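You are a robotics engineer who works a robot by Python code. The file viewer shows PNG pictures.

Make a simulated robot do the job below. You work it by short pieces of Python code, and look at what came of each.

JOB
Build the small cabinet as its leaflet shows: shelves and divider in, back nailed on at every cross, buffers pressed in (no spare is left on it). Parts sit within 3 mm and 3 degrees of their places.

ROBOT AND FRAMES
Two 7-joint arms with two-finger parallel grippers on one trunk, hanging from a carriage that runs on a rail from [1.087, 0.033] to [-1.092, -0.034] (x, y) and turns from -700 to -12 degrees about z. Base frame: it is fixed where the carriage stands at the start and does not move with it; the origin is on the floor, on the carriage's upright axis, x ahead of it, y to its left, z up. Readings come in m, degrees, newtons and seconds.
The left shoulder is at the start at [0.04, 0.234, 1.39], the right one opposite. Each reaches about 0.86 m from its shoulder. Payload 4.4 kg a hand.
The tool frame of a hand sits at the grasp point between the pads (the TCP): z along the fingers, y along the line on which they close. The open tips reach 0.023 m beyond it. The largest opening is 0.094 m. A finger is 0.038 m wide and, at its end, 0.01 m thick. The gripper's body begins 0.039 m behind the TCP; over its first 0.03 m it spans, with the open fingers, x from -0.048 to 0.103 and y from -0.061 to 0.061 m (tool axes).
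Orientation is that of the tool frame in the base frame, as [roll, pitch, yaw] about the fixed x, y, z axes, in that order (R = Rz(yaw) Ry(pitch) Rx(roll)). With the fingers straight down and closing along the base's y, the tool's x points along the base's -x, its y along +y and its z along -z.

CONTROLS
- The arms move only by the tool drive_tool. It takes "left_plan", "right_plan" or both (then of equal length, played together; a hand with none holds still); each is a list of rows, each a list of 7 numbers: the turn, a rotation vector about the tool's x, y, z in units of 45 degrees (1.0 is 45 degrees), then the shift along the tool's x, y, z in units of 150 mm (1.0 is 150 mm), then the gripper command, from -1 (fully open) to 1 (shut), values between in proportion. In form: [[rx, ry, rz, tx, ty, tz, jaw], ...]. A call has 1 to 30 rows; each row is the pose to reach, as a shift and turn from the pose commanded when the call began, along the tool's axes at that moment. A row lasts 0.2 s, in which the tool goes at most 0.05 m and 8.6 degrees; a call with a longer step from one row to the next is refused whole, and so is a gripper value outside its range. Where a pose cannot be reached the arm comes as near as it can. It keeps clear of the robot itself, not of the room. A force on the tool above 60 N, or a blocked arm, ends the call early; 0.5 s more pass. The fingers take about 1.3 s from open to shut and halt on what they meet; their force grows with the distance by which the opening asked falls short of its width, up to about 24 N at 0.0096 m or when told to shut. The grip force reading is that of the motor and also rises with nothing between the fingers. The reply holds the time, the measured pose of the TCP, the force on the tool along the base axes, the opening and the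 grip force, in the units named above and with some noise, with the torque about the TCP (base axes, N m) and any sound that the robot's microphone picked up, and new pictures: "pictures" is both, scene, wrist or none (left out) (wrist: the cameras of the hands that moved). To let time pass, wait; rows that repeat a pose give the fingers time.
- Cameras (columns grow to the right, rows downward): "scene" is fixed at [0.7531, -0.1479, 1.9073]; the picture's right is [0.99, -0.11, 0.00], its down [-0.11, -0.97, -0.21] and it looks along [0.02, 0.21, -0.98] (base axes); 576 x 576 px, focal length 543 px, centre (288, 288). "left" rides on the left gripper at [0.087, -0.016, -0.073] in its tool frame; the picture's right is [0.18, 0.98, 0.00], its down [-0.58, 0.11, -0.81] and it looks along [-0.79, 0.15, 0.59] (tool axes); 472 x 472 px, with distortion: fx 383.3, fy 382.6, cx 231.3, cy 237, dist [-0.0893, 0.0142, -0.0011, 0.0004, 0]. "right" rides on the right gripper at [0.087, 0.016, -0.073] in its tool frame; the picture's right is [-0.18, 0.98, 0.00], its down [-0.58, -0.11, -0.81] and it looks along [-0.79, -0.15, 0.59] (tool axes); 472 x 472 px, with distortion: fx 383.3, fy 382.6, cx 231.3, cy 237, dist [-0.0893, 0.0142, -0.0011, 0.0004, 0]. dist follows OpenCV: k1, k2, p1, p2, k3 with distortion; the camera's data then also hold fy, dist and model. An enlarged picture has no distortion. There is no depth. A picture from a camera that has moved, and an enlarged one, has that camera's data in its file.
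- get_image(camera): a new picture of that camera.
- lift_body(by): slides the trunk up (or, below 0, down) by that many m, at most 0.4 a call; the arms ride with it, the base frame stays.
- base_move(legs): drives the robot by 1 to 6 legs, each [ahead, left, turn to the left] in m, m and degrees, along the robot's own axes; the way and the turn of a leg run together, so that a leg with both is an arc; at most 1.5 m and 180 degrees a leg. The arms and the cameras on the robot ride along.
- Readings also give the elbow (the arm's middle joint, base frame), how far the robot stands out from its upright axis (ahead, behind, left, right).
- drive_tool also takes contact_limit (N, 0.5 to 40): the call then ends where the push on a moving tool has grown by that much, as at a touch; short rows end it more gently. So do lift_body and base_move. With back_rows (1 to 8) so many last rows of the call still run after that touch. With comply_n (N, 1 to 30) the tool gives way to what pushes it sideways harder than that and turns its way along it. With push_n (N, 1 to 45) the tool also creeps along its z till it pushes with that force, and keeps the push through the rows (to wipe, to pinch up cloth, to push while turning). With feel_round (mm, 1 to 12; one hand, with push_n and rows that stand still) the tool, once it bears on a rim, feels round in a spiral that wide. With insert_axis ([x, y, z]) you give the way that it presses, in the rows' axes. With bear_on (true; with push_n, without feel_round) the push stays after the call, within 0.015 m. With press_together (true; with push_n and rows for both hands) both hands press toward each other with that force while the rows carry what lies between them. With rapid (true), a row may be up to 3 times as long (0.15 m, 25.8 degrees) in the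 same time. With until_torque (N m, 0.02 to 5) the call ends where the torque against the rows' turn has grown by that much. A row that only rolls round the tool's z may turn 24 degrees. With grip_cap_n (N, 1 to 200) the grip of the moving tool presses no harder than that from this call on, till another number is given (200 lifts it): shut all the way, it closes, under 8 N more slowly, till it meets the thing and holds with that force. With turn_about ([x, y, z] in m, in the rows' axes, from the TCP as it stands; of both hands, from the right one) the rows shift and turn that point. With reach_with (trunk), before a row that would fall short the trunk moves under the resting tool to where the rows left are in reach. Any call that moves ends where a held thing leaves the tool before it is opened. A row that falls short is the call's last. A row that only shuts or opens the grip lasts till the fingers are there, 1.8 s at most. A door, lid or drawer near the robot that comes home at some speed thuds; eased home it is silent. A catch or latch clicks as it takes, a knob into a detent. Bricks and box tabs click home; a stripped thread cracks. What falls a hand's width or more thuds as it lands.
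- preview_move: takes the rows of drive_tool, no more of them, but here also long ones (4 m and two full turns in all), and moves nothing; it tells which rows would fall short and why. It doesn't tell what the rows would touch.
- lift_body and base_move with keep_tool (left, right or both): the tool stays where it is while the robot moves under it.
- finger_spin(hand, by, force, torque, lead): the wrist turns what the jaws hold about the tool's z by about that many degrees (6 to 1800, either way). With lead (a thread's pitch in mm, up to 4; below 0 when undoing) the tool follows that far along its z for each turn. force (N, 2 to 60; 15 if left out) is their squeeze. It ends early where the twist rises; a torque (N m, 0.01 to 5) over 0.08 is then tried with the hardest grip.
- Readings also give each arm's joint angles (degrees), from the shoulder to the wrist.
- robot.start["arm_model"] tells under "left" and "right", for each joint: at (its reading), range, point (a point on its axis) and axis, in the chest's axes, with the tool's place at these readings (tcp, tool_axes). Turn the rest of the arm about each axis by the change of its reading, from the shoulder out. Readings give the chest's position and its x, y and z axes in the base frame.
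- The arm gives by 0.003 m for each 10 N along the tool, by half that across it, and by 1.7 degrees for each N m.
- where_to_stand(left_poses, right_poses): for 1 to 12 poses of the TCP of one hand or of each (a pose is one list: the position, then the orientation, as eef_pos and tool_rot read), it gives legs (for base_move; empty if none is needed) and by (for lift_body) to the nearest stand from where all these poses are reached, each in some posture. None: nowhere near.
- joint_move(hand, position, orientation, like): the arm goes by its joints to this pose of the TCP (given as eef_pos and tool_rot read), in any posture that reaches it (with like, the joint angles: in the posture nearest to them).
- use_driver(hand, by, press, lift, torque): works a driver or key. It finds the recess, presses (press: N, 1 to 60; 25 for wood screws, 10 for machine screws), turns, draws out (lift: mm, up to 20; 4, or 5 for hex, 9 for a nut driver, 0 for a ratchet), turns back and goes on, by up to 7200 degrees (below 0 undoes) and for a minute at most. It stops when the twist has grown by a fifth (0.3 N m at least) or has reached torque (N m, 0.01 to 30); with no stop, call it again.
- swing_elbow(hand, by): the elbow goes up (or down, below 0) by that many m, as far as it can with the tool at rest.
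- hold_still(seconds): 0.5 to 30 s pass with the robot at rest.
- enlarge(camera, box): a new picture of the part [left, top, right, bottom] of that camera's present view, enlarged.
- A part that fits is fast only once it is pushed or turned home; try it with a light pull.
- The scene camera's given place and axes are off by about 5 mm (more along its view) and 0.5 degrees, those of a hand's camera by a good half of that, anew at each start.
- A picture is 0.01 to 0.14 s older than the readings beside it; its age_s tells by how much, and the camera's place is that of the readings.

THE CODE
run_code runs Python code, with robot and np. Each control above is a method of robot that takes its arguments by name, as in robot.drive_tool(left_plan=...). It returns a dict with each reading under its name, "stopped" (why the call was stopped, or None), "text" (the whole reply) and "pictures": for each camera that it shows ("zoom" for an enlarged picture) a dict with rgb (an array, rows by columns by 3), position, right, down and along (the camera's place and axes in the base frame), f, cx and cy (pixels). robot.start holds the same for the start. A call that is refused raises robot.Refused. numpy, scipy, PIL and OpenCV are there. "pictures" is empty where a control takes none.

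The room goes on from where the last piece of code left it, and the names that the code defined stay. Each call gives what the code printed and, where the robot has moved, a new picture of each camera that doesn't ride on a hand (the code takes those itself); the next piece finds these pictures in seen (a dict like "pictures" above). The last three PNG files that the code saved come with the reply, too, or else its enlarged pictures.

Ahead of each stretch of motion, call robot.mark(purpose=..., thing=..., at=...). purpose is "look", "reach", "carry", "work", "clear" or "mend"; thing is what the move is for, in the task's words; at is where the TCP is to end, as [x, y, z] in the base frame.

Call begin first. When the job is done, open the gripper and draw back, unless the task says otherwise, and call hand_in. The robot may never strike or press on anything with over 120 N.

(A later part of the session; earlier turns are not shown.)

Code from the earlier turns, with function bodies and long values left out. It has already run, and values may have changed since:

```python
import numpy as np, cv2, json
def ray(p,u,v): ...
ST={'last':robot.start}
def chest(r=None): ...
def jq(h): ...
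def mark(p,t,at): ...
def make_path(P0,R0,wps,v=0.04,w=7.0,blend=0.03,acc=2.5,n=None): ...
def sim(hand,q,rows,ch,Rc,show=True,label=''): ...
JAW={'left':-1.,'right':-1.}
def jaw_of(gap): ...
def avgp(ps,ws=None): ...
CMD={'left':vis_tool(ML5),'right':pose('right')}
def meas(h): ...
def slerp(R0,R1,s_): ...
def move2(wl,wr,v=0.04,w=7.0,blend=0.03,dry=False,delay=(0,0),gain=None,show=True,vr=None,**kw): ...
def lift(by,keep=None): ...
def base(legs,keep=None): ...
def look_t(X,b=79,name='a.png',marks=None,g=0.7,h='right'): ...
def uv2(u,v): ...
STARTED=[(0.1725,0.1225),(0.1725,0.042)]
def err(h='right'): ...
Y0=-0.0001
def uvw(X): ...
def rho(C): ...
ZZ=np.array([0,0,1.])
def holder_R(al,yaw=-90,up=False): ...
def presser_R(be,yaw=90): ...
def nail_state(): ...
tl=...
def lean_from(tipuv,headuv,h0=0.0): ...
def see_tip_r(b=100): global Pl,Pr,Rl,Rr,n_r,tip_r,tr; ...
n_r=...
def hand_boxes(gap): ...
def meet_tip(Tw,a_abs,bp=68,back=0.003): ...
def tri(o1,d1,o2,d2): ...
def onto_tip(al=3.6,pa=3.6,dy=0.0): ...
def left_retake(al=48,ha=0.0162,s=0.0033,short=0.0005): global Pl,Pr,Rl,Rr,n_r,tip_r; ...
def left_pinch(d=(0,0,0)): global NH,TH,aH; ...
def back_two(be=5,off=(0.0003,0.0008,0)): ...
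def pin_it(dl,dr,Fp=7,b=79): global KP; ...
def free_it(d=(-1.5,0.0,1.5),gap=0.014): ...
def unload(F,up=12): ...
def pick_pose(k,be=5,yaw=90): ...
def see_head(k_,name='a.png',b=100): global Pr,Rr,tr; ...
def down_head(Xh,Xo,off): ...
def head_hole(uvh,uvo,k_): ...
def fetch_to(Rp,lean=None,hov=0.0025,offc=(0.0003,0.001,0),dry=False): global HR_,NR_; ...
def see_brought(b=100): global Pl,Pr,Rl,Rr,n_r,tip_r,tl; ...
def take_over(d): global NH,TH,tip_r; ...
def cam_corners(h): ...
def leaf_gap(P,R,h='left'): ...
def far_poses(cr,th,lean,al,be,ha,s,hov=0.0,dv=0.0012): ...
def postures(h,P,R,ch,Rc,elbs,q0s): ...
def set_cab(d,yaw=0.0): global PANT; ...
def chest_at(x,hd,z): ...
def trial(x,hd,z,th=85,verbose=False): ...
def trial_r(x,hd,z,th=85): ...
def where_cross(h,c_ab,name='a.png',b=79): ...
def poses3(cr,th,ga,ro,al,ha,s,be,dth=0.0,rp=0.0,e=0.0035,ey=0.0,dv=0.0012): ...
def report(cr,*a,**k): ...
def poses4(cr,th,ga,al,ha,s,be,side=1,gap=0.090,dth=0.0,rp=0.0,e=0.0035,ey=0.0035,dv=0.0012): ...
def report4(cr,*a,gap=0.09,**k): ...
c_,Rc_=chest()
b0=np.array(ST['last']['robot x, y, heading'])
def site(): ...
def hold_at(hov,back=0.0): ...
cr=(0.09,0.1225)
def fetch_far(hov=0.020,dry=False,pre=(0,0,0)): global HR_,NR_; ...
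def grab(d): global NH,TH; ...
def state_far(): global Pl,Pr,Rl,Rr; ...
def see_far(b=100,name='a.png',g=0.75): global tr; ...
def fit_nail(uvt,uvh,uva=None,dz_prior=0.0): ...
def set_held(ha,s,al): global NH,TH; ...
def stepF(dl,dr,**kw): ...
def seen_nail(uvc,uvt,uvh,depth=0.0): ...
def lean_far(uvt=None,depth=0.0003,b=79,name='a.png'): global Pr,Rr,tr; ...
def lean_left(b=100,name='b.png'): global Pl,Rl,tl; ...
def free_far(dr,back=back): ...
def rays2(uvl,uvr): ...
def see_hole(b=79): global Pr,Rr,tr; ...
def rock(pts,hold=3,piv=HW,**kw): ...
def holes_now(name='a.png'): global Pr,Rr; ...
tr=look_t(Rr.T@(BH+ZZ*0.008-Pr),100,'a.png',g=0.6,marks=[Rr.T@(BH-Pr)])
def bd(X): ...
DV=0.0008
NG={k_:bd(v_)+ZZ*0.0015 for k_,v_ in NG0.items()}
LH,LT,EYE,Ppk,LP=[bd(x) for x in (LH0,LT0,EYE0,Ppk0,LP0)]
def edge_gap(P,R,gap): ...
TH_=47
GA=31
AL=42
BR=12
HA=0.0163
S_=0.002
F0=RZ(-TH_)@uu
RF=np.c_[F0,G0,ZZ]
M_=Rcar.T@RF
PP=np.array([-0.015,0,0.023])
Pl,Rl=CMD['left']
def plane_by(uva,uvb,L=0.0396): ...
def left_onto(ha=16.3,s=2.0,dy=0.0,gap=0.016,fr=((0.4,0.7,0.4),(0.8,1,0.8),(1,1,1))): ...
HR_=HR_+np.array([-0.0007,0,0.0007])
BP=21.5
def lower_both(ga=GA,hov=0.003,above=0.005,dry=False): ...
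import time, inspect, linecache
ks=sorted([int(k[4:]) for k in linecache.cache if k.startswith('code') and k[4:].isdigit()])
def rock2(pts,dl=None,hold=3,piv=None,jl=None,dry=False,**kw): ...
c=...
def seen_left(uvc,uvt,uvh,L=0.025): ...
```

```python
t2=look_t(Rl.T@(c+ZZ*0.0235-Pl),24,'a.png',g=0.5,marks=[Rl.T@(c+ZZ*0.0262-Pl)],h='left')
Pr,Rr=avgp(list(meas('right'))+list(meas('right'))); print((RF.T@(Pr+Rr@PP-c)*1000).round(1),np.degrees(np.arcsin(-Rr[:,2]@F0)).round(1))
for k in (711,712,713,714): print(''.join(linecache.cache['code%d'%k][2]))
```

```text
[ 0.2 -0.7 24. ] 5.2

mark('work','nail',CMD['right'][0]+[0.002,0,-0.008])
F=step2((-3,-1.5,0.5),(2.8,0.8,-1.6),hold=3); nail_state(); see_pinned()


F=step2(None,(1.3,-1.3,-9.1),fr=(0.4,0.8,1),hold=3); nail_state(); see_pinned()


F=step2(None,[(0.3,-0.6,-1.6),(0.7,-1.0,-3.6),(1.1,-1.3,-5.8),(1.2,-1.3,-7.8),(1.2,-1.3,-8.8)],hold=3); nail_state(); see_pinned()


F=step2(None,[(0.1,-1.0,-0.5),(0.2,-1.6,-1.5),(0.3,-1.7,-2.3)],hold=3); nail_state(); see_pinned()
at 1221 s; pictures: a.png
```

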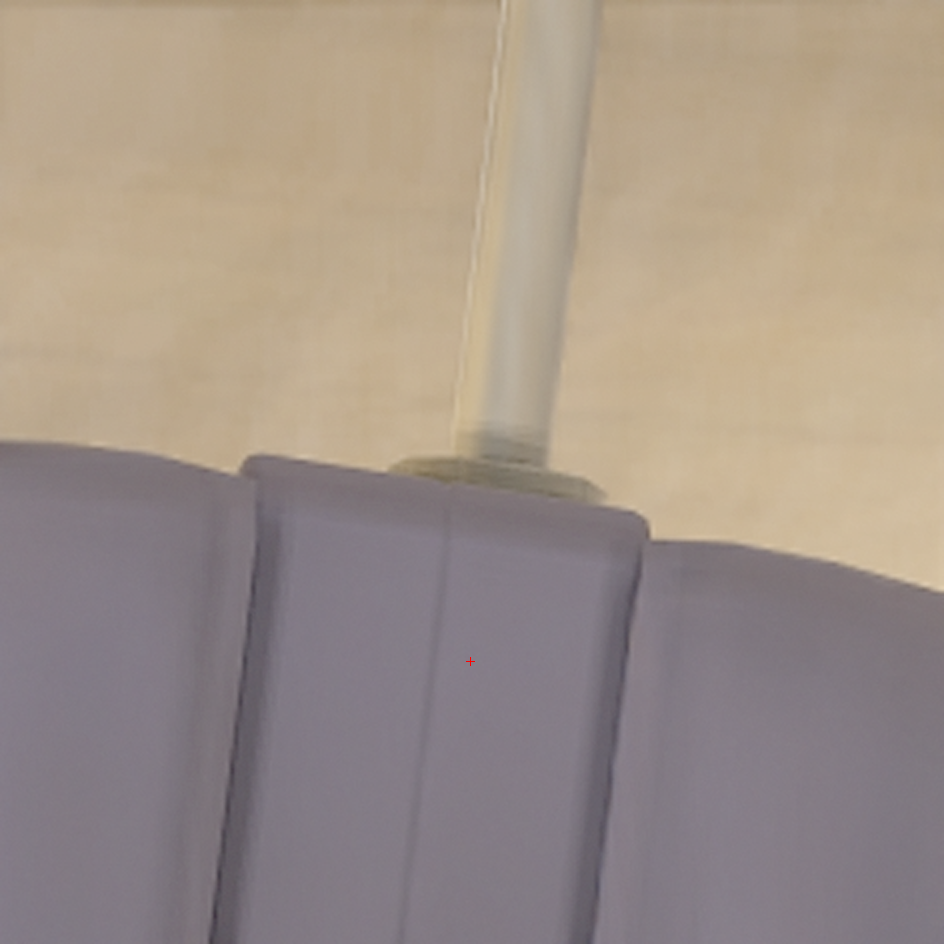

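```python
F=stepF(None,[(0.1,-0.5,-1.6),(0.4,-1.0,-3.6),(0.7,-1.6,-5.8),(0.9,-1.9,-7.8),(0.9,-2.0,-9.5)],hold=3); state_far(); lean_left(100)
```

```text
FL [ 0. -0.  0.] FR [ 4.8 -0.1 45.4] gaps 0.0204 0.0 grip 0.0  []
FGZ: tip [-31.   -3.6  30.5] head [-22.9  -3.6  55.4] finger [ 1.1 -0.6 22.4] head in right [-42.3   2.7  -7.3]
left marks [[505.0, 234.0], [453.0, 740.0], [468.0, 600.0]]
at 1223 s; pictures: scene, b.png
```

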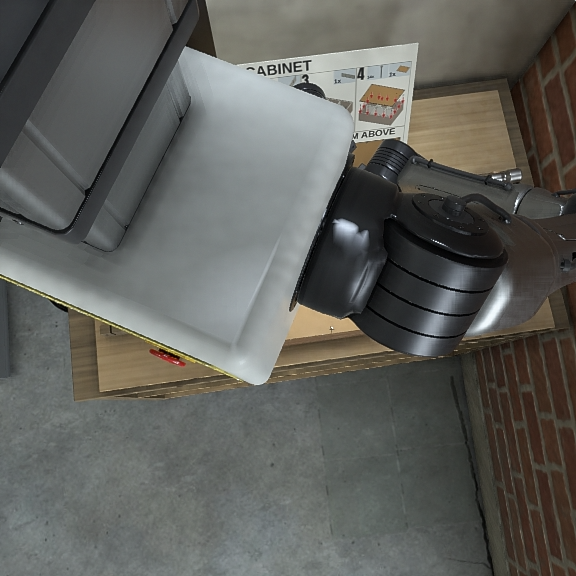

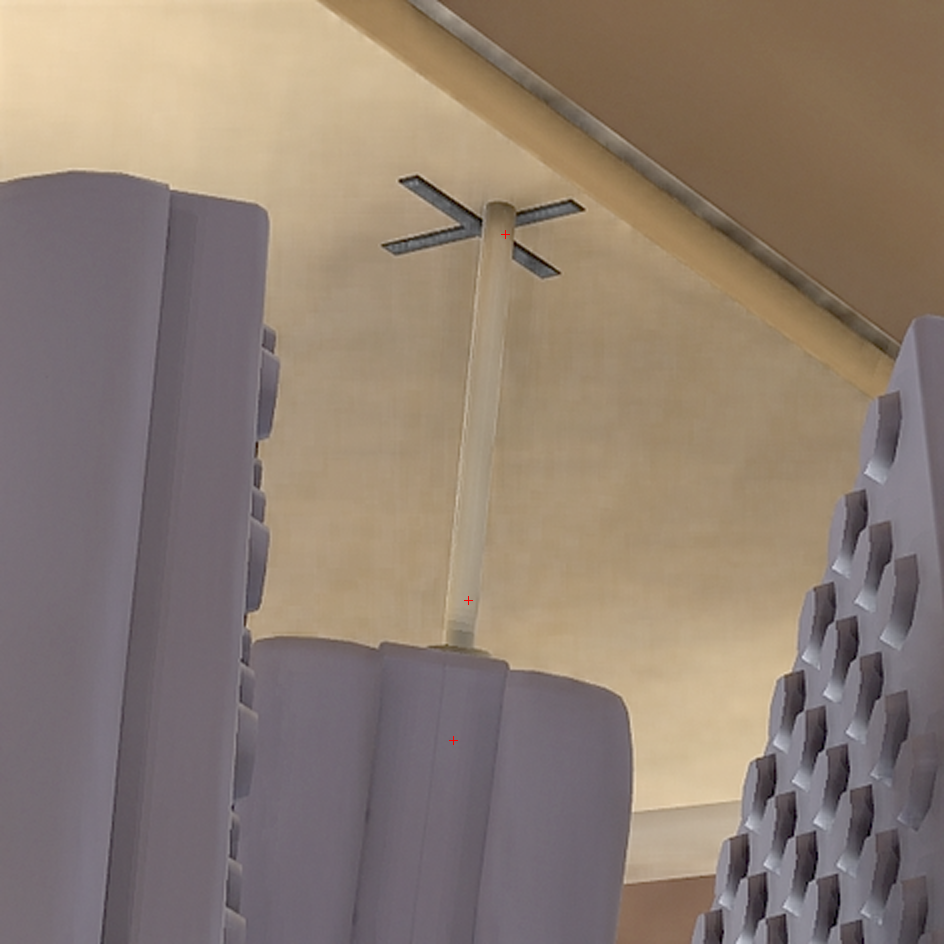

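```python
F=stepF(None,[(-1.0,0,-0.3),(-2.0,-0.1,-1.3),(-2.6,-0.2,-2.6),(-2.8,-0.3,-3.6)],hold=3); state_far(); lean_left(100)
```

```text
FL [-0.1  0.3 -0.1] FR [ 6.8  0.6 40.4] gaps 0.0204 0.0 grip 0.1  []
FGZ: tip [-31.   -3.   30.6] head [-22.9  -3.   55.5] finger [-0.4 -1.4 16.9] head in right [-41.2   1.3 -13.3]
left marks [[503.0, 239.0], [451.0, 746.0], [465.0, 605.0]]
at 1224 s; pictures: scene, b.png
```

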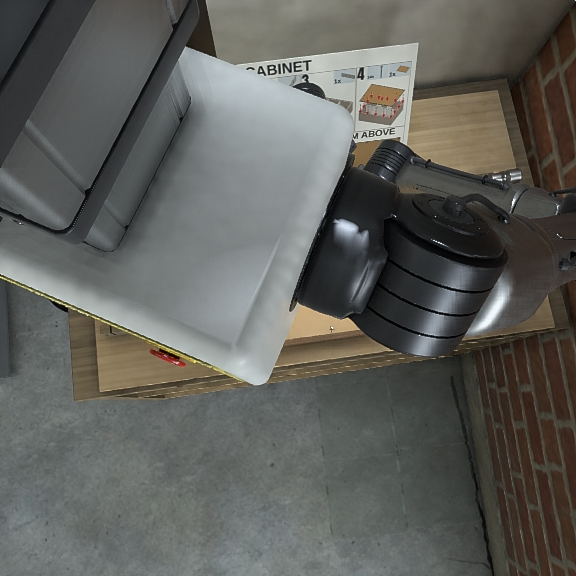

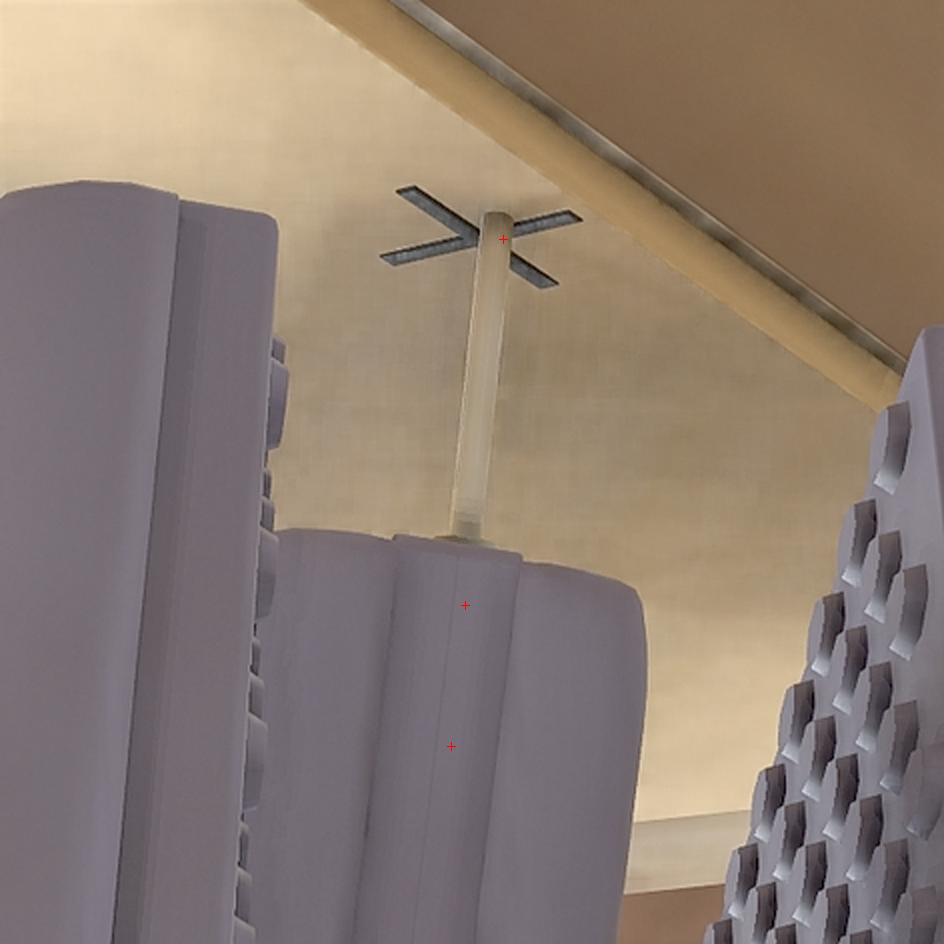

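```python
F=unload({h:M_@F[h] for h in F},12); STARTED.append(cr); lean_left(100)
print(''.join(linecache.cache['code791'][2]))
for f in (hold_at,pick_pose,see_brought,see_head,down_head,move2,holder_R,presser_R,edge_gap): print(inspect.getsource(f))
```

```text
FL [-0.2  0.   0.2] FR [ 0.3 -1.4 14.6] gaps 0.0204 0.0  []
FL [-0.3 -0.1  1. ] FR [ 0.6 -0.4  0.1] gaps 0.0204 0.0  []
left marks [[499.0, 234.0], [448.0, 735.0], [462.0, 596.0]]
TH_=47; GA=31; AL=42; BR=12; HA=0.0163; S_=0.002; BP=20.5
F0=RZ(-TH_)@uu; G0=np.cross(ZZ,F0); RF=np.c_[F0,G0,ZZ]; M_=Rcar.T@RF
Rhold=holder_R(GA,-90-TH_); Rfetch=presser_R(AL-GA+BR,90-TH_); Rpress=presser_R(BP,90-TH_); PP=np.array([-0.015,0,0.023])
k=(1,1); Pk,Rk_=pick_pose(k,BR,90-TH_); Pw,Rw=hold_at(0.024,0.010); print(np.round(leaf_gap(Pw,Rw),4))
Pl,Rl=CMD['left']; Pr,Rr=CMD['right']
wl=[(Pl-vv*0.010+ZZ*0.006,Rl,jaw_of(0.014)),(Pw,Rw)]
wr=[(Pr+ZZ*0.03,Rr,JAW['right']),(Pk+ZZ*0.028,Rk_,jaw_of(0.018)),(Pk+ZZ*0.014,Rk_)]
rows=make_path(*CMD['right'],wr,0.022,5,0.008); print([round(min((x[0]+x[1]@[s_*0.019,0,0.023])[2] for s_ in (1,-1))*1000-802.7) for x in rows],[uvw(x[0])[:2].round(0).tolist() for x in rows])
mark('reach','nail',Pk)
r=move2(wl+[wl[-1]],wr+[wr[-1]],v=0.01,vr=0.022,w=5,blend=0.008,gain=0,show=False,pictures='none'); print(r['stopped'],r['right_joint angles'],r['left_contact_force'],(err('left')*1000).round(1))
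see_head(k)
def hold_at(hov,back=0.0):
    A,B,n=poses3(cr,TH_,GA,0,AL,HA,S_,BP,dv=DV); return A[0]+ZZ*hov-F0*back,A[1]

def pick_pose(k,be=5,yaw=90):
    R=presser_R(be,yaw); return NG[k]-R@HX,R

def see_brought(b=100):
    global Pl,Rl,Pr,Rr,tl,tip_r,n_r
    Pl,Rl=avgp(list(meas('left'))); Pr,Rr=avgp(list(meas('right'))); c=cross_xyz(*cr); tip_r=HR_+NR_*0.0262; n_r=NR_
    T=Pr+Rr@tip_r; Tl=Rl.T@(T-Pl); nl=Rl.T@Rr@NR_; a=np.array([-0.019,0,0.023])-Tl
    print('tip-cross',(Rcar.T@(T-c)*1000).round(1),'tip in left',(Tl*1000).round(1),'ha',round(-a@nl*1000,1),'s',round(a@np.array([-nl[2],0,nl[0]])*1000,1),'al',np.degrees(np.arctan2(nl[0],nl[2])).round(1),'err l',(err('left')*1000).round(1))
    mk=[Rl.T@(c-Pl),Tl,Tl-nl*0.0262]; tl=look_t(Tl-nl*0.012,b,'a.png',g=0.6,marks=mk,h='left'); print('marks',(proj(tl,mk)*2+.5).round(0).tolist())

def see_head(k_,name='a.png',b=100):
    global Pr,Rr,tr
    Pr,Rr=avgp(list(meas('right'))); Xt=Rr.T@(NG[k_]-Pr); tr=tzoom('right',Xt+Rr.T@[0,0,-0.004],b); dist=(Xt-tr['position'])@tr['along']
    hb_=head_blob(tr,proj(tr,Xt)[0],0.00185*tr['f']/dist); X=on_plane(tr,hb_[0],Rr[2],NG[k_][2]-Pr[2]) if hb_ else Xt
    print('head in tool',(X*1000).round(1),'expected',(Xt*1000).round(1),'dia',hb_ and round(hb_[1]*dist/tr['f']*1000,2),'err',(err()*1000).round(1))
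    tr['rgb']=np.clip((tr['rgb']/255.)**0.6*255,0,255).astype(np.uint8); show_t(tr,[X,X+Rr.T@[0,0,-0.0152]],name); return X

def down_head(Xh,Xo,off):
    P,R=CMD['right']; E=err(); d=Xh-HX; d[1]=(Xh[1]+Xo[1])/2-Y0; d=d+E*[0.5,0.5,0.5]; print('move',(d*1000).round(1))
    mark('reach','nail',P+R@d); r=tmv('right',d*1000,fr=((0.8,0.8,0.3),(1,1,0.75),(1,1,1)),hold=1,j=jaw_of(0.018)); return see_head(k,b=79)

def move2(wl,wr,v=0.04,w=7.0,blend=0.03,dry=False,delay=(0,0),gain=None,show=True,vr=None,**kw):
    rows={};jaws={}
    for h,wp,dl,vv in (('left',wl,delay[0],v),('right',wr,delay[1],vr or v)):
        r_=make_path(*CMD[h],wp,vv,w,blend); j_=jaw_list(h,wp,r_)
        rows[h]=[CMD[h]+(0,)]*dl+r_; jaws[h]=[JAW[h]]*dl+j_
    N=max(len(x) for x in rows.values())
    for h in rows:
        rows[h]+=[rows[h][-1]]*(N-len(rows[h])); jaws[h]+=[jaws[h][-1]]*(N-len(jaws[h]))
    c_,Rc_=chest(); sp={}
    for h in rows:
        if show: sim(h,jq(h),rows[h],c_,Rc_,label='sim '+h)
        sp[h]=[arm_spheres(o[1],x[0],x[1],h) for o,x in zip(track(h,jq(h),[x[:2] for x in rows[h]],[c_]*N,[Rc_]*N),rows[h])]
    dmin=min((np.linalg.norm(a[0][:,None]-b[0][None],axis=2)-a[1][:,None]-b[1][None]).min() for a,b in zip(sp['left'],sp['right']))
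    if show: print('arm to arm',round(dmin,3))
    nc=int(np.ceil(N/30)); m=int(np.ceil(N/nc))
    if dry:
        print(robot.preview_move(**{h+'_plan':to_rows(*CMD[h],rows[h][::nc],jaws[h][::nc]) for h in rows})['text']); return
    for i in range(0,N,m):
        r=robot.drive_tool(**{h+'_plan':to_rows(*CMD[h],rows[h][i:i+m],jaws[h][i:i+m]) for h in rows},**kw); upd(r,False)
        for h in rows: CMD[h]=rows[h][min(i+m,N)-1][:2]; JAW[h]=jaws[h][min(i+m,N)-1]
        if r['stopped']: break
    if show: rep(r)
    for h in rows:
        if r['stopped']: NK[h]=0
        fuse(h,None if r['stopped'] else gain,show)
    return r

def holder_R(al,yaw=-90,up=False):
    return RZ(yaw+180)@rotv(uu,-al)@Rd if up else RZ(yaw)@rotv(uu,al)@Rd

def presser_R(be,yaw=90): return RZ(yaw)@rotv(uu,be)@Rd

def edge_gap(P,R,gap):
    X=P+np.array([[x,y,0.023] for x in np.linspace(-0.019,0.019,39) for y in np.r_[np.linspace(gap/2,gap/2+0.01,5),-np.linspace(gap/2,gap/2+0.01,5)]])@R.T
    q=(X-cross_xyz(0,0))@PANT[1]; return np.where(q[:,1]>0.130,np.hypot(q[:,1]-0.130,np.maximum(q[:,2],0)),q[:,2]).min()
at 1227 s; pictures: scene, b.png
```

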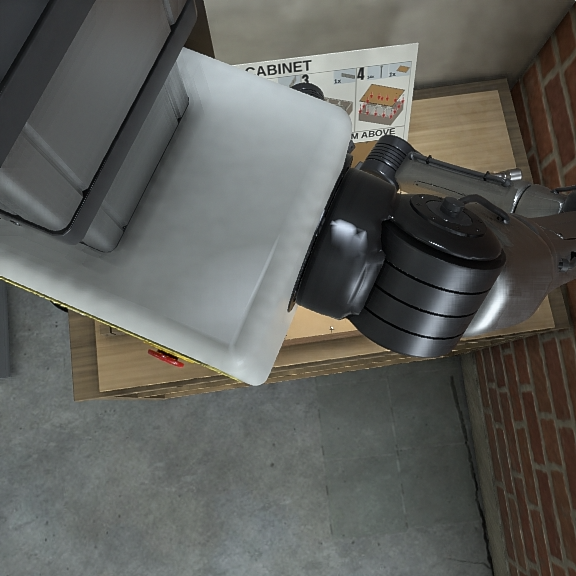

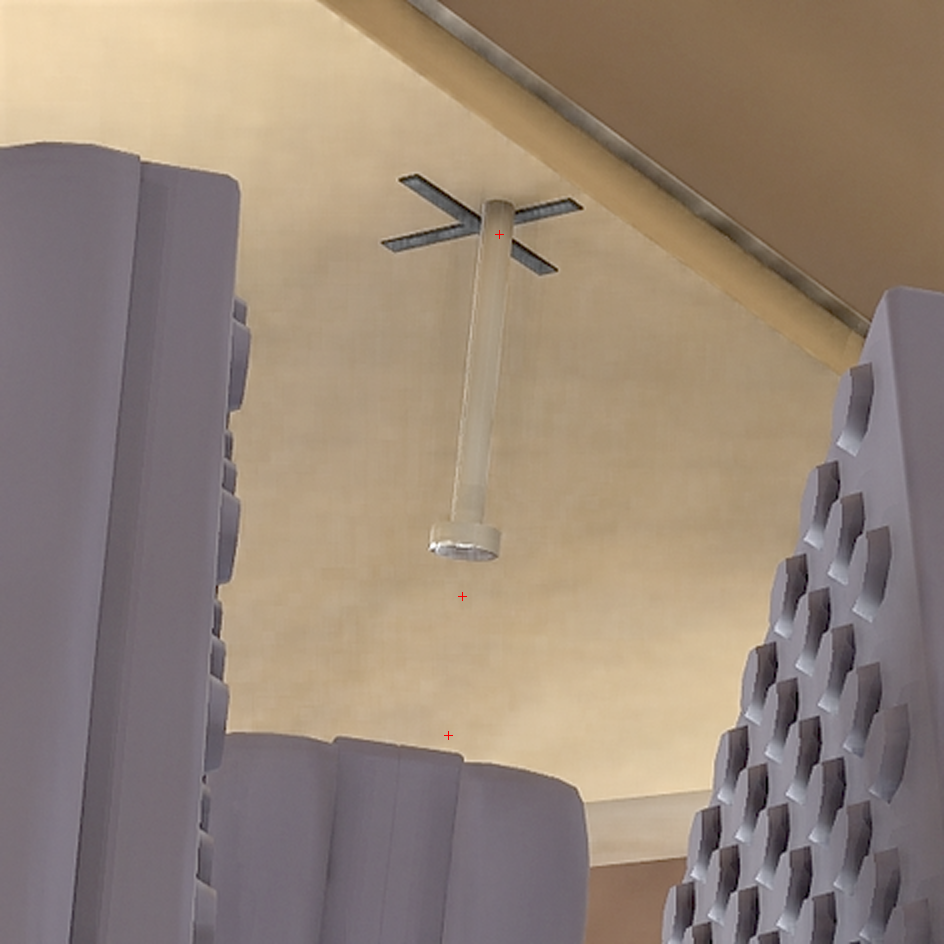

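```python
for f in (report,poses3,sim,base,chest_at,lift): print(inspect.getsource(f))
print({k_:uvw(v_).round(1).tolist() for k_,v_ in NG.items()}); print('fallen',uvw(LH).round(1),uvw(LT).round(1)); print(jq('left'),jq('right'),ST['last'].get('left_elbow'))
print([k_ for k_ in ST['last'] if k_!='text'])
idx=[k for k in ks if 'report(' in ''.join(linecache.cache['code%d'%k][2])]; print(idx)
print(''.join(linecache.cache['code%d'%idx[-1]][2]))
```

```text
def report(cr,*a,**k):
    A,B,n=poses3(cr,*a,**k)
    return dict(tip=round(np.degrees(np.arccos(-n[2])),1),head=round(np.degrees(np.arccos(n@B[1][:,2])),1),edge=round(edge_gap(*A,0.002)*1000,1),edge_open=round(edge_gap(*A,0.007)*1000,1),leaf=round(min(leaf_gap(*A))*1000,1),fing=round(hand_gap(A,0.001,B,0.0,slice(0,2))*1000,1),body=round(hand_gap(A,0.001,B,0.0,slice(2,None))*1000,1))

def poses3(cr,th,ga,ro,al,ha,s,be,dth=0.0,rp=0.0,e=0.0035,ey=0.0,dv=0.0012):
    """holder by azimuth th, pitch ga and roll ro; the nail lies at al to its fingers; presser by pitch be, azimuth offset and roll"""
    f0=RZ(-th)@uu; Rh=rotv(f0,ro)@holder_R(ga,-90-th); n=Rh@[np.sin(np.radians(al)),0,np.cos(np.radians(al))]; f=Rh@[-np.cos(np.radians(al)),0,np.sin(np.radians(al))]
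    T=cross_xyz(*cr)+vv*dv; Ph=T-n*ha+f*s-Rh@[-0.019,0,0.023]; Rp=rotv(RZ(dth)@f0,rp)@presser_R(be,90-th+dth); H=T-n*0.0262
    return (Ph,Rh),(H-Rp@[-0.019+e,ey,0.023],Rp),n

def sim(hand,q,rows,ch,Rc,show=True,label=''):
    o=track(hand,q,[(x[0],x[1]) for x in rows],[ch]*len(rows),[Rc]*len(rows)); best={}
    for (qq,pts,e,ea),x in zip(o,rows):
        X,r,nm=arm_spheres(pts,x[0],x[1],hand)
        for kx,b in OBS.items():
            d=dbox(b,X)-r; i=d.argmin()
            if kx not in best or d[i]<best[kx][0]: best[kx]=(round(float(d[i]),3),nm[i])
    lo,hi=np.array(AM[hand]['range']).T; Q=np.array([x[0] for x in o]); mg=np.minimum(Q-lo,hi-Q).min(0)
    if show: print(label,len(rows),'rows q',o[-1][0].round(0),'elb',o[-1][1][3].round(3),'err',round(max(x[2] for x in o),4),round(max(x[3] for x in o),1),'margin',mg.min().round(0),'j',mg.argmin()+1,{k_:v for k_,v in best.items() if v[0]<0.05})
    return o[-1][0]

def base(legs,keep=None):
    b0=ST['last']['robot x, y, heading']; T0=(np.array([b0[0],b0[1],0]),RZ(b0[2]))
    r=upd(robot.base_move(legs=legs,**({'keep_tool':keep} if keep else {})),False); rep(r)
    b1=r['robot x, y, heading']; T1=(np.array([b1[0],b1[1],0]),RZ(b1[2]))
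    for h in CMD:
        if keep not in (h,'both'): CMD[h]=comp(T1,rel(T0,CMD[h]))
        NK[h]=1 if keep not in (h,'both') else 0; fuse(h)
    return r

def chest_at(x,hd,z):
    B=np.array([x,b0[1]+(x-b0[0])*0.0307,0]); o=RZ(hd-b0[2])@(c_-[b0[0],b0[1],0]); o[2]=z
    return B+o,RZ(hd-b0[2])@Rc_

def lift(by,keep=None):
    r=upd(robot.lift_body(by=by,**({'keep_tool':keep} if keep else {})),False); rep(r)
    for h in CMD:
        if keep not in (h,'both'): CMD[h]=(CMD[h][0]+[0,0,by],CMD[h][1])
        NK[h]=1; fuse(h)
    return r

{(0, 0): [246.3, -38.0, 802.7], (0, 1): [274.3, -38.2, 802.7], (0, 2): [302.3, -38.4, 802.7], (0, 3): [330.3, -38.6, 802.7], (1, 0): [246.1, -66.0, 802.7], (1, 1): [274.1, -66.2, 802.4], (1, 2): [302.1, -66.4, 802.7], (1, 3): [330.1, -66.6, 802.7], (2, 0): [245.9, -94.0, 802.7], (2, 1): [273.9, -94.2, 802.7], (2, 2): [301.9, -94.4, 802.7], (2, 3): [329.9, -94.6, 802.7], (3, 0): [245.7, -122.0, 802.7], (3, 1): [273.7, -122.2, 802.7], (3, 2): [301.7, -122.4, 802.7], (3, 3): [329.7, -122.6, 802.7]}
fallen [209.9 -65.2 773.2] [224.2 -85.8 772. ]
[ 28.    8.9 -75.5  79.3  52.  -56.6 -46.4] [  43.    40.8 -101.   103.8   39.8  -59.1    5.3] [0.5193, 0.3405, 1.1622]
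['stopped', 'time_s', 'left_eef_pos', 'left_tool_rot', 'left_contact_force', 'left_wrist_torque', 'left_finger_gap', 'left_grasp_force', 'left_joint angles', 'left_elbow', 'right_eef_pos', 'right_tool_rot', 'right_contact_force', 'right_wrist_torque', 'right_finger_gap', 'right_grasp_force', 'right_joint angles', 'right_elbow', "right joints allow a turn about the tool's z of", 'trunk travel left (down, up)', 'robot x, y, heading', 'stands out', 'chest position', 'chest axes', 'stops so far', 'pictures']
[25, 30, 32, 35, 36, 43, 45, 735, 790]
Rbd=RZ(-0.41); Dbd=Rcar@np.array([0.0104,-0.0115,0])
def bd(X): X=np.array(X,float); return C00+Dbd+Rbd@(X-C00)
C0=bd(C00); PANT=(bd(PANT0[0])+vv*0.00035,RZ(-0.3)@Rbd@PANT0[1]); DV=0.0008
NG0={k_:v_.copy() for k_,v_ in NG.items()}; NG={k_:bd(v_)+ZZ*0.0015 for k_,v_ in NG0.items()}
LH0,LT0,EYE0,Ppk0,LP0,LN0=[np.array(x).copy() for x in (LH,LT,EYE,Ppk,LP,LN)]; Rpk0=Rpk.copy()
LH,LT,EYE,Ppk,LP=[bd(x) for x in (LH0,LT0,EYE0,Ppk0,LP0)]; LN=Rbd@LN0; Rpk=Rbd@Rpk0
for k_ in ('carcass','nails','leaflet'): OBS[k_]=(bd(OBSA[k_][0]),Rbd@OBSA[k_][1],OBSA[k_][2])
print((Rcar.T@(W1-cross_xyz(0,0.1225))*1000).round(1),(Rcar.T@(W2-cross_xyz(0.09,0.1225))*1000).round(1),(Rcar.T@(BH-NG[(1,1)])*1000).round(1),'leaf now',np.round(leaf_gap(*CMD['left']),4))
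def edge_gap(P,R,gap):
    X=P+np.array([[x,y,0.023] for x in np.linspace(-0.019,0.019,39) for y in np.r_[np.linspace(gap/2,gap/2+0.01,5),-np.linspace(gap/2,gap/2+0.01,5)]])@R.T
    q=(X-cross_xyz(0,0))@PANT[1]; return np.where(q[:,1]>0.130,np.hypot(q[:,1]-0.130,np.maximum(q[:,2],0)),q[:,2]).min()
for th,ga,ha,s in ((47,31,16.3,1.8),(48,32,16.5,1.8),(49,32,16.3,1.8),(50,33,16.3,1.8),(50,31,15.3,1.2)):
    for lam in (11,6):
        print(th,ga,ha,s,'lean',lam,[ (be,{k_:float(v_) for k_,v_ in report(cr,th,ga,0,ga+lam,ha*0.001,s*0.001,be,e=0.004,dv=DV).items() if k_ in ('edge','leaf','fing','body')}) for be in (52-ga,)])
at 1227 s; pictures: none, as the robot has not moved
```

```python
print(b0, c_, chest())
def chain(h,q,poses,ch,n=8):
    out=[]; P0,R0=poses[0]
    for P1,R1 in poses[1:]:
        rows=[(P0+(P1-P0)*t,slerp(R0,R1,t)) for t in np.linspace(0,1,n+1)[1:]]
        q=sim(h,q,rows,*ch,label=h); P0,R0=P1,R1
    return q
k=(1,3); Pk,Rk_=pick_pose(k,BR,90-TH_)
for cr_ in ((0.0,0.1225),(-0.09,0.1225)):
    A,B,n=poses3(cr_,TH_,GA,0,AL,HA,S_,BP,dv=DV); print(cr_,report(cr_,TH_,GA,0,AL,HA,S_,BP,dv=DV))
    chain('left',jq('left'),[CMD['left'],(A[0]+ZZ*0.024,A[1]),A,(A[0]+RF@np.array([-31,-6,33])*0.001,A[1])],chest())
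    chain('right',jq('right'),[CMD['right'],(Pk+ZZ*0.14,Rk_),(Pk,Rk_),(Pk+ZZ*0.16,Rk_),B],chest())
```

```text
[ 0.6379  0.0179 60.6   ] [0.6385 0.0197 1.4897] (array([0.6373, 0.0197, 1.4905]), array([[ 0.4915, -0.8709,  0.    ],
       [ 0.8709,  0.4915,  0.0001],
       [-0.0001, -0.0001,  1.    ]]))
(0.0, 0.1225) {'tip': np.float64(11.0), 'head': np.float64(10.5), 'edge': np.float64(0.6), 'edge_open': np.float64(-0.3), 'leaf': np.float64(-0.5), 'fing': 3.0, 'body': 3.9}
left 8 rows q [ 23.  17. -77.  90.  48. -56. -43.] elb [0.457 0.341 1.156] err 0.0 0.0 margin 33.0 j 2 {'leaflet': (0.014, 'cam'), 'nails': (0.043, 'body')}
left 8 rows q [ 23.  16. -77.  85.  49. -53. -46.] elb [0.462 0.334 1.153] err 0.0 0.0 margin 39.0 j 2 {'leaflet': (0.012, 'cam'), 'carcass': (0.043, 'body'), 'nails': (0.022, 'body')}
left 8 rows q [ 23.  22. -76.  95.  49. -56. -44.] elb [0.43  0.354 1.164] err 0.0 0.0 margin 40.0 j 2 {'leaflet': (0.012, 'cam'), 'carcass': (0.047, 'body'), 'nails': (0.026, 'body')}
right 8 rows q [  49.   75. -111.   95.   81.  -24.  -53.] elb [ 1.212 -0.159  1.4  ] err 0.0 0.0 margin 36.0 j 3 {}
right 8 rows q [  31.   55. -101.   64.  111.  -17.  -86.] elb [ 1.171 -0.103  1.283] err 0.0 0.0 margin 35.0 j 3 {}
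right 8 rows q [  55.   77. -116.   98.   80.  -25.  -52.] elb [ 1.214 -0.165  1.416] err 0.0 0.0 margin 30.0 j 3 {}
right 8 rows q [  36.   39. -101.  106.   26.  -45.   14.] elb [ 1.133 -0.014  1.236] err 0.0 0.0 margin 31.0 j 3 {'nails': (0.028, 'cam')}
(-0.09, 0.1225) {'tip': np.float64(11.0), 'head': np.float64(10.5), 'edge': np.float64(0.6), 'edge_open': np.float64(-0.3), 'leaf': np.float64(-0.9), 'fing': 3.0, 'body': 3.9}
left 8 rows q [ 18.  29. -77. 102.  46. -53. -42.] elb [0.372 0.346 1.169] err 0.0 0.0 margin 35.0 j 2 {'leaflet': (0.014, 'cam'), 'nails': (0.043, 'body')}
left 8 rows q [ 18.  28. -78.  97.  46. -50. -45.] elb [0.377 0.341 1.164] err 0.0 0.0 margin 43.0 j 4 {'leaflet': (0.011, 'cam'), 'carcass': (0.043, 'body'), 'nails': (0.022, 'body')}
left 8 rows q [ 19.  34. -76. 105.  48. -53. -44.] elb [0.346 0.358 1.183] err 0.0 0.0 margin 39.0 j 4 {'leaflet': (0.011, 'cam'), 'carcass': (0.047, 'body'), 'nails': (0.027, 'body')}
right 8 rows q [  49.   75. -111.   95.   81.  -24.  -53.] elb [ 1.212 -0.159  1.4  ] err 0.0 0.0 margin 36.0 j 3 {}
right 8 rows q [  31.   55. -101.   64.  111.  -17.  -86.] elb [ 1.171 -0.103  1.283] err 0.0 0.0 margin 35.0 j 3 {}
right 8 rows q [  55.   77. -116.   98.   80.  -25.  -52.] elb [ 1.214 -0.165  1.416] err 0.0 0.0 margin 30.0 j 3 {}
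right 8 rows q [  31.   30. -101.  107.   18.  -54.   22.] elb [1.082 0.008 1.195] err 0.0 0.0 margin 30.0 j 4 {'nails': (0.028, 'cam')}
at 1227 s; pictures: none, as the robot has not moved
```

```python
cr=(0.0,0.1225); k=(1,3); Pk,Rk_=pick_pose(k,BR,90-TH_); Pw,Rw=hold_at(0.024,0.010); print(np.round(leaf_gap(Pw,Rw),4))
for h in CMD: CMD[h]=avgp(list(meas(h)))
Pl,Rl=CMD['left']; Pr,Rr=CMD['right']
wl=[(Pw,Rw,jaw_of(0.016))]
wr=[(np.r_[Pr[:2]+[0.004,-0.003],0.966],Rr,JAW['right']),(np.r_[Pr[:2]*0.25+Pk[:2]*0.75,0.962],Rk_,jaw_of(0.018)),(Pk+ZZ*0.06,Rk_),(Pk+ZZ*0.014,Rk_)]
rows=make_path(*CMD['right'],wr,0.04,5,0.02); print([(round(min((x[0]+x[1]@[s_*0.019,0,0.023])[2] for s_ in (1,-1))*1000),)+tuple(uvw(x[0])[:2].round(0).tolist()) for x in rows])
mark('reach','nail',Pk)
r=move2(wl+[wl[-1]],wr+[wr[-1]],v=0.012,vr=0.04,w=5,blend=0.02,gain=0,show=False,pictures='none'); print(r['stopped'],r['right_joint angles'],r['left_contact_force'],(err('left')*1000).round(1))
see_head(k)
```

```text
[0.0052 0.0397 0.0548]
[(919, 101.0, 107.0), (936, 108.0, 102.0), (941, 136.0, 81.0), (939, 166.0, 56.0), (938, 198.0, 32.0), (937, 228.0, 8.0), (936, 260.0, -16.0), (927, 288.0, -38.0), (900, 309.0, -54.0), (871, 330.0, -71.0), (838, 343.0, -81.0), (815, 344.0, -81.0), (807, 344.0, -81.0)]
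None [32.0, 57.7, -101.7, 67.3, 106.2, -17.6, -80.7] [-0.1, -0.4, 0.7] [-1.  -0.3 -1.2]
head in tool [-14.    3.1  34.7] expected [-14.    3.1  34.7] dia None err [ 1.  -3.1 -0.7]
at 1231 s; pictures: scene, a.png
```

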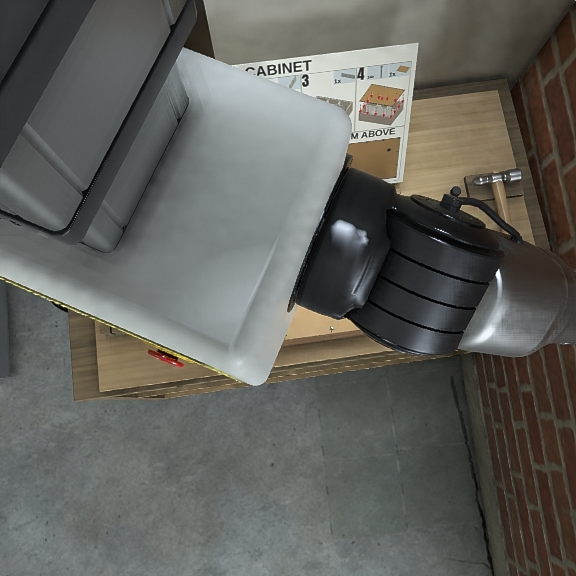

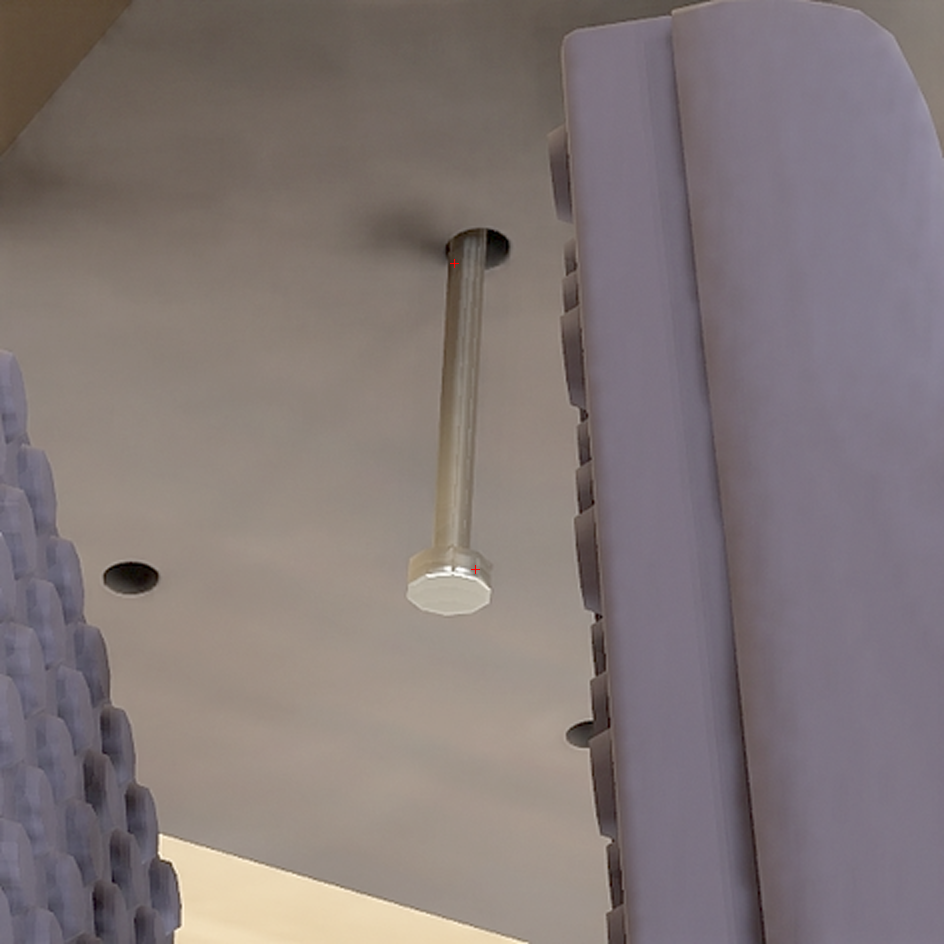

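```python
zb=plane_by((478,248),(131,578),0.028); zb2=plane_by((478,248),(591,734)); print(zb,zb2)
NG[k][2]=(zb+zb2)/2+0.0165
Xh,Xo,off=head_hole((449,593),(478,248),k)
print('head size',86/2*((Xh-tr['position'])@tr['along'])/tr['f']*1000, RF.T@off*1000)
```

```text
0.7864023334338502 0.7862307673581805
head [-15.3   1.9  34.8] hole [-11.5   4.1  51.1] head off the hole [1.3 1.7 0. ]
head size 3.454949137402403 [-0.2824  2.1826  0.    ]
at 1231 s; pictures: none, as the robot has not moved
```

```python
X=down_head(Xh,Xo,off)
```

```text
move [ 1.2  1.6 14.2]
F [-0.3, -0.5, -0.1] gap 0.0178 err [ 0.8 -2.1  0.1] 
head in tool [-15.1   0.5  19.6] expected [-15.1   0.5  19.6] dia None err [ 0.8 -2.1  0.1]
at 1232 s; pictures: scene, a.png
```

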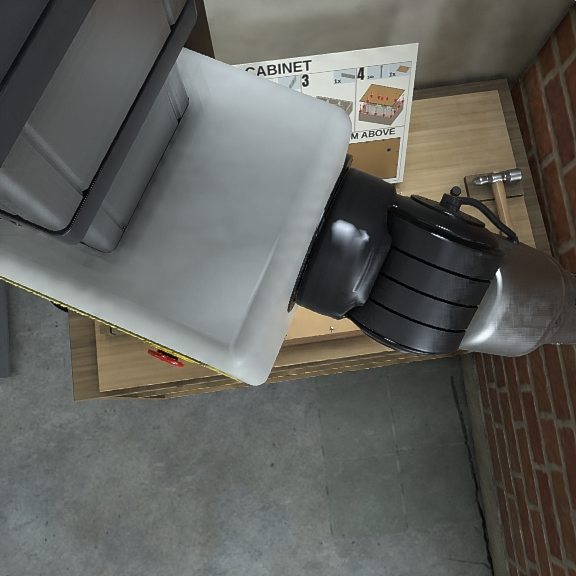

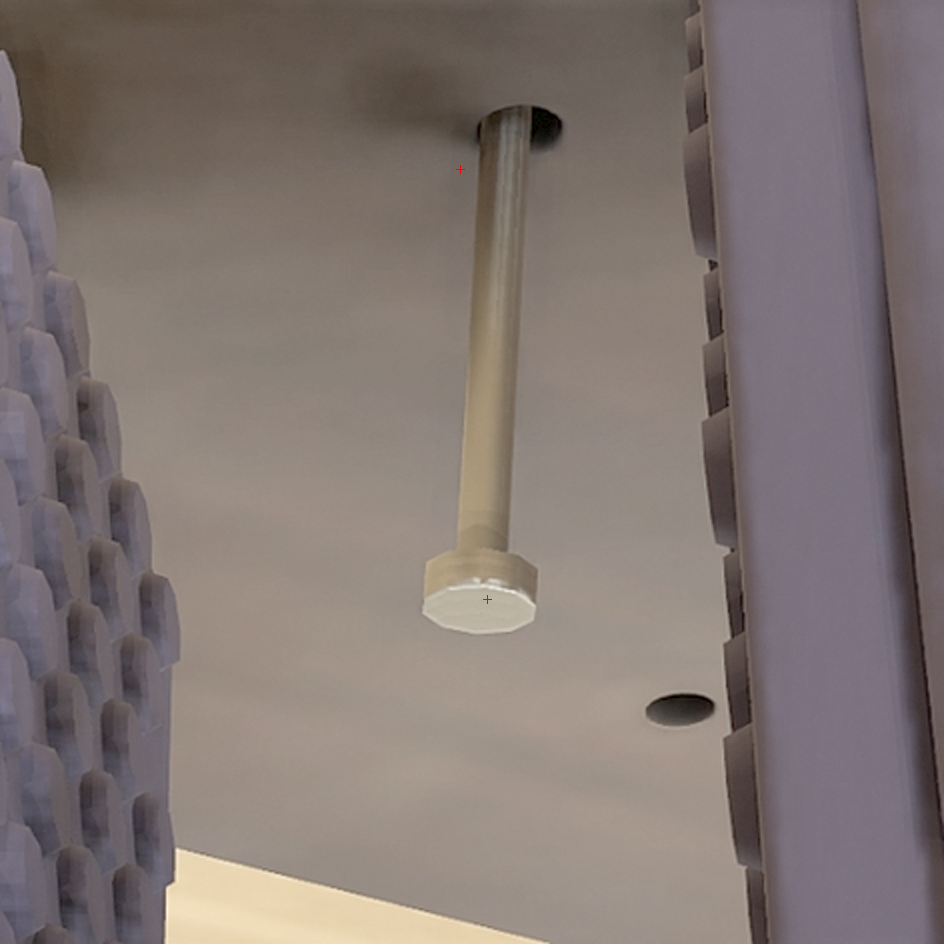

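```python
zb=plane_by((520,128),(680,710)); print(zb,Y0)
for dz in (0.0160,0.0165,0.017):
    NG[k][2]=zb+dz; Xh,Xo,off=head_hole((479,609),(520,128),k); print((RF.T@off*1000).round(1))
o,d=ray(tr,*uv2(479,609)); d=Rr@d/np.linalg.norm(d); print('view',np.degrees(np.arcsin(-d[2])), RF.T@d)
t2=look_t(Xh,24,'a.png',g=0.6,marks=[Xh])
```

```text
0.786285070381471 -0.0001
head [-16.4   0.1  20.5] hole [-12.6   2.3  36.7] head off the hole [1.4 1.8 0. ]
[-0.3  2.2  0. ]
head [-15.6   0.2  19.8] hole [-12.    2.3  36.1] head off the hole [1.5 1.6 0. ]
[-0.1  2.2  0. ]
head [-14.9   0.3  19.1] hole [-11.4   2.4  35.4] head off the hole [1.6 1.5 0. ]
[0.1 2.2 0. ]
view 29.159005408326184 [-0.8679  0.0964 -0.4872]
at 1232 s; pictures: a.png
```

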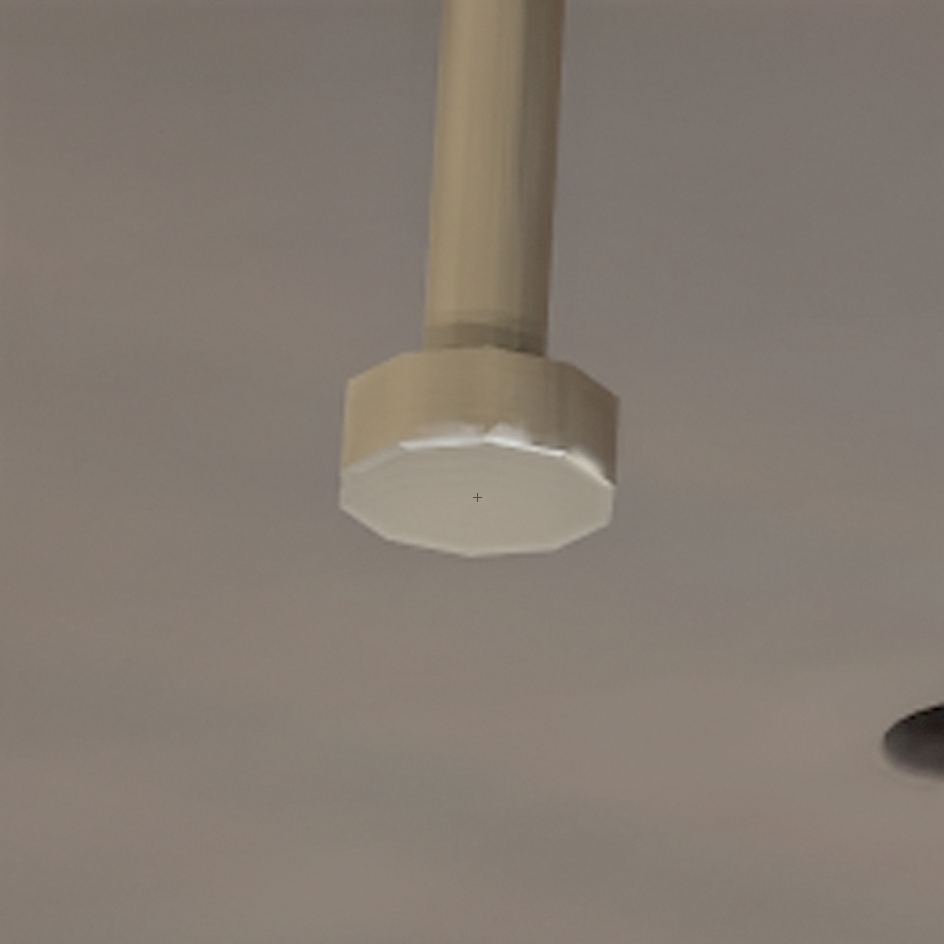

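```python
NG[k][2]=zb+0.0165; Xh,Xo,off=head_hole((479,609),(520,128),k)
fetch_far(hov=0.024,pre=(-1.0,1.2,0.0))
```

```text
head [-15.6   0.2  19.8] hole [-12.    2.3  36.1] head off the hole [1.5 1.6 0. ]
shut 0.0021 23.6 [-0.3, 0.1, -0.5]
lowest tip over the right column 0.9393 gap to left 0.0085
sim 20 rows q [ 35.  41. -99. 110.  26. -46.  14.] elb [ 1.14  -0.021  1.241] err 0.0 0.0 margin 27.0 j 4 {'nails': (0.046, 'cam')}
20 None 0.0021 [-0.3, -0.5, -0.1] err [ 2.4 -1.7  1. ]
tip-cross [ 2.6  0.6 22.1] tip in left [-14.8   0.7  43.4] ha 18.0 s -10.5 al 41.7 err l [-1.1  0.9 -1.9]
marks [[515.0, -297.0], [514.0, 204.0], [440.0, 796.0]]
at 1237 s; pictures: scene, a.png
```

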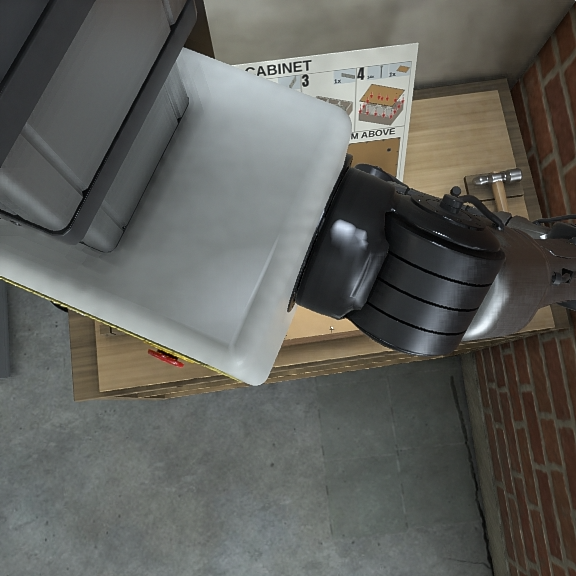

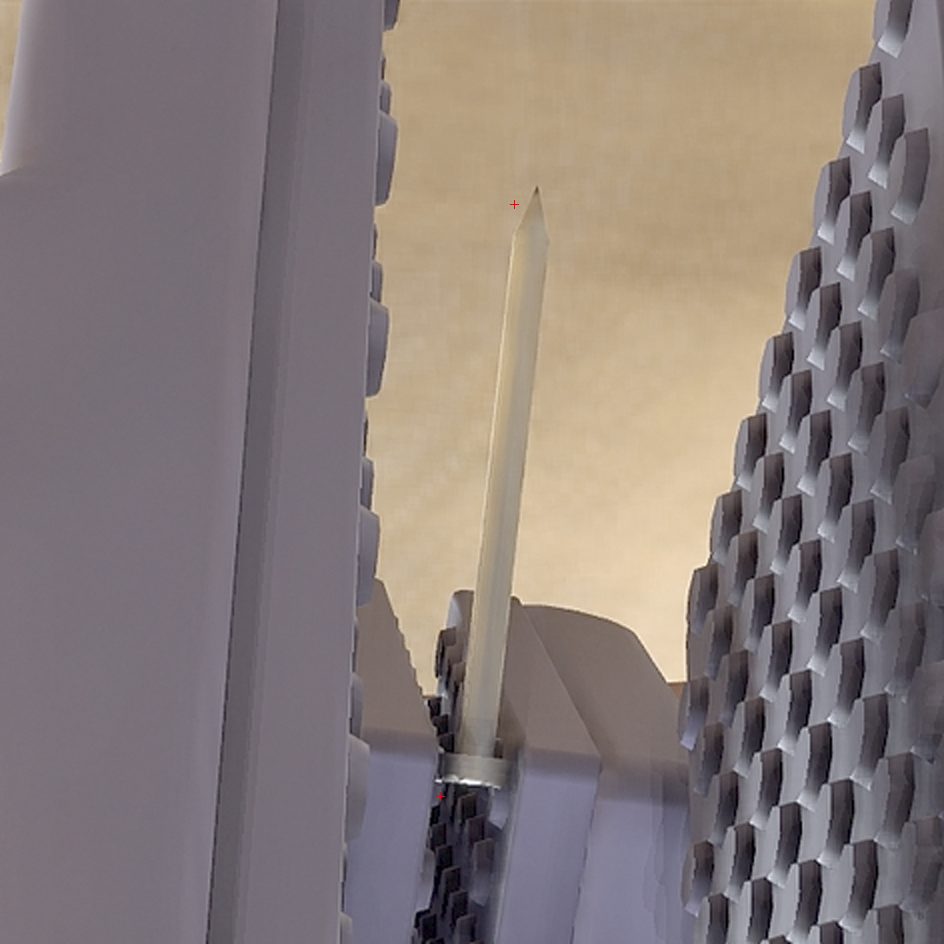

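```python
def rim_view(uvh,b=24,name='b.png'):
    o,d=ray(tl,*uv2(*uvh)); d=d/np.linalg.norm(d); nl=Rl.T@Rr@n_r; Hm=Rl.T@(Pr+Rr@HR_-Pl); X=o+d*((Hm-o)@d)
    print('model: view above the head plane',np.degrees(np.arcsin(d@nl)).round(1),'head seen - model',((X-Hm)*1000).round(1),'dist',round((Hm-o)@d*1000,1))
    t2=look_t(X,b,name,g=0.55,marks=[X],h='left'); print('px per mm',round(t2['f']*2/((Hm-o)@d*1000),1))
rim_view((477,783))
```

```text
model: view above the head plane -1.3 head seen - model [0.6 1.6 0.5] dist 160.0
px per mm 69.3
at 1237 s; pictures: b.png
```

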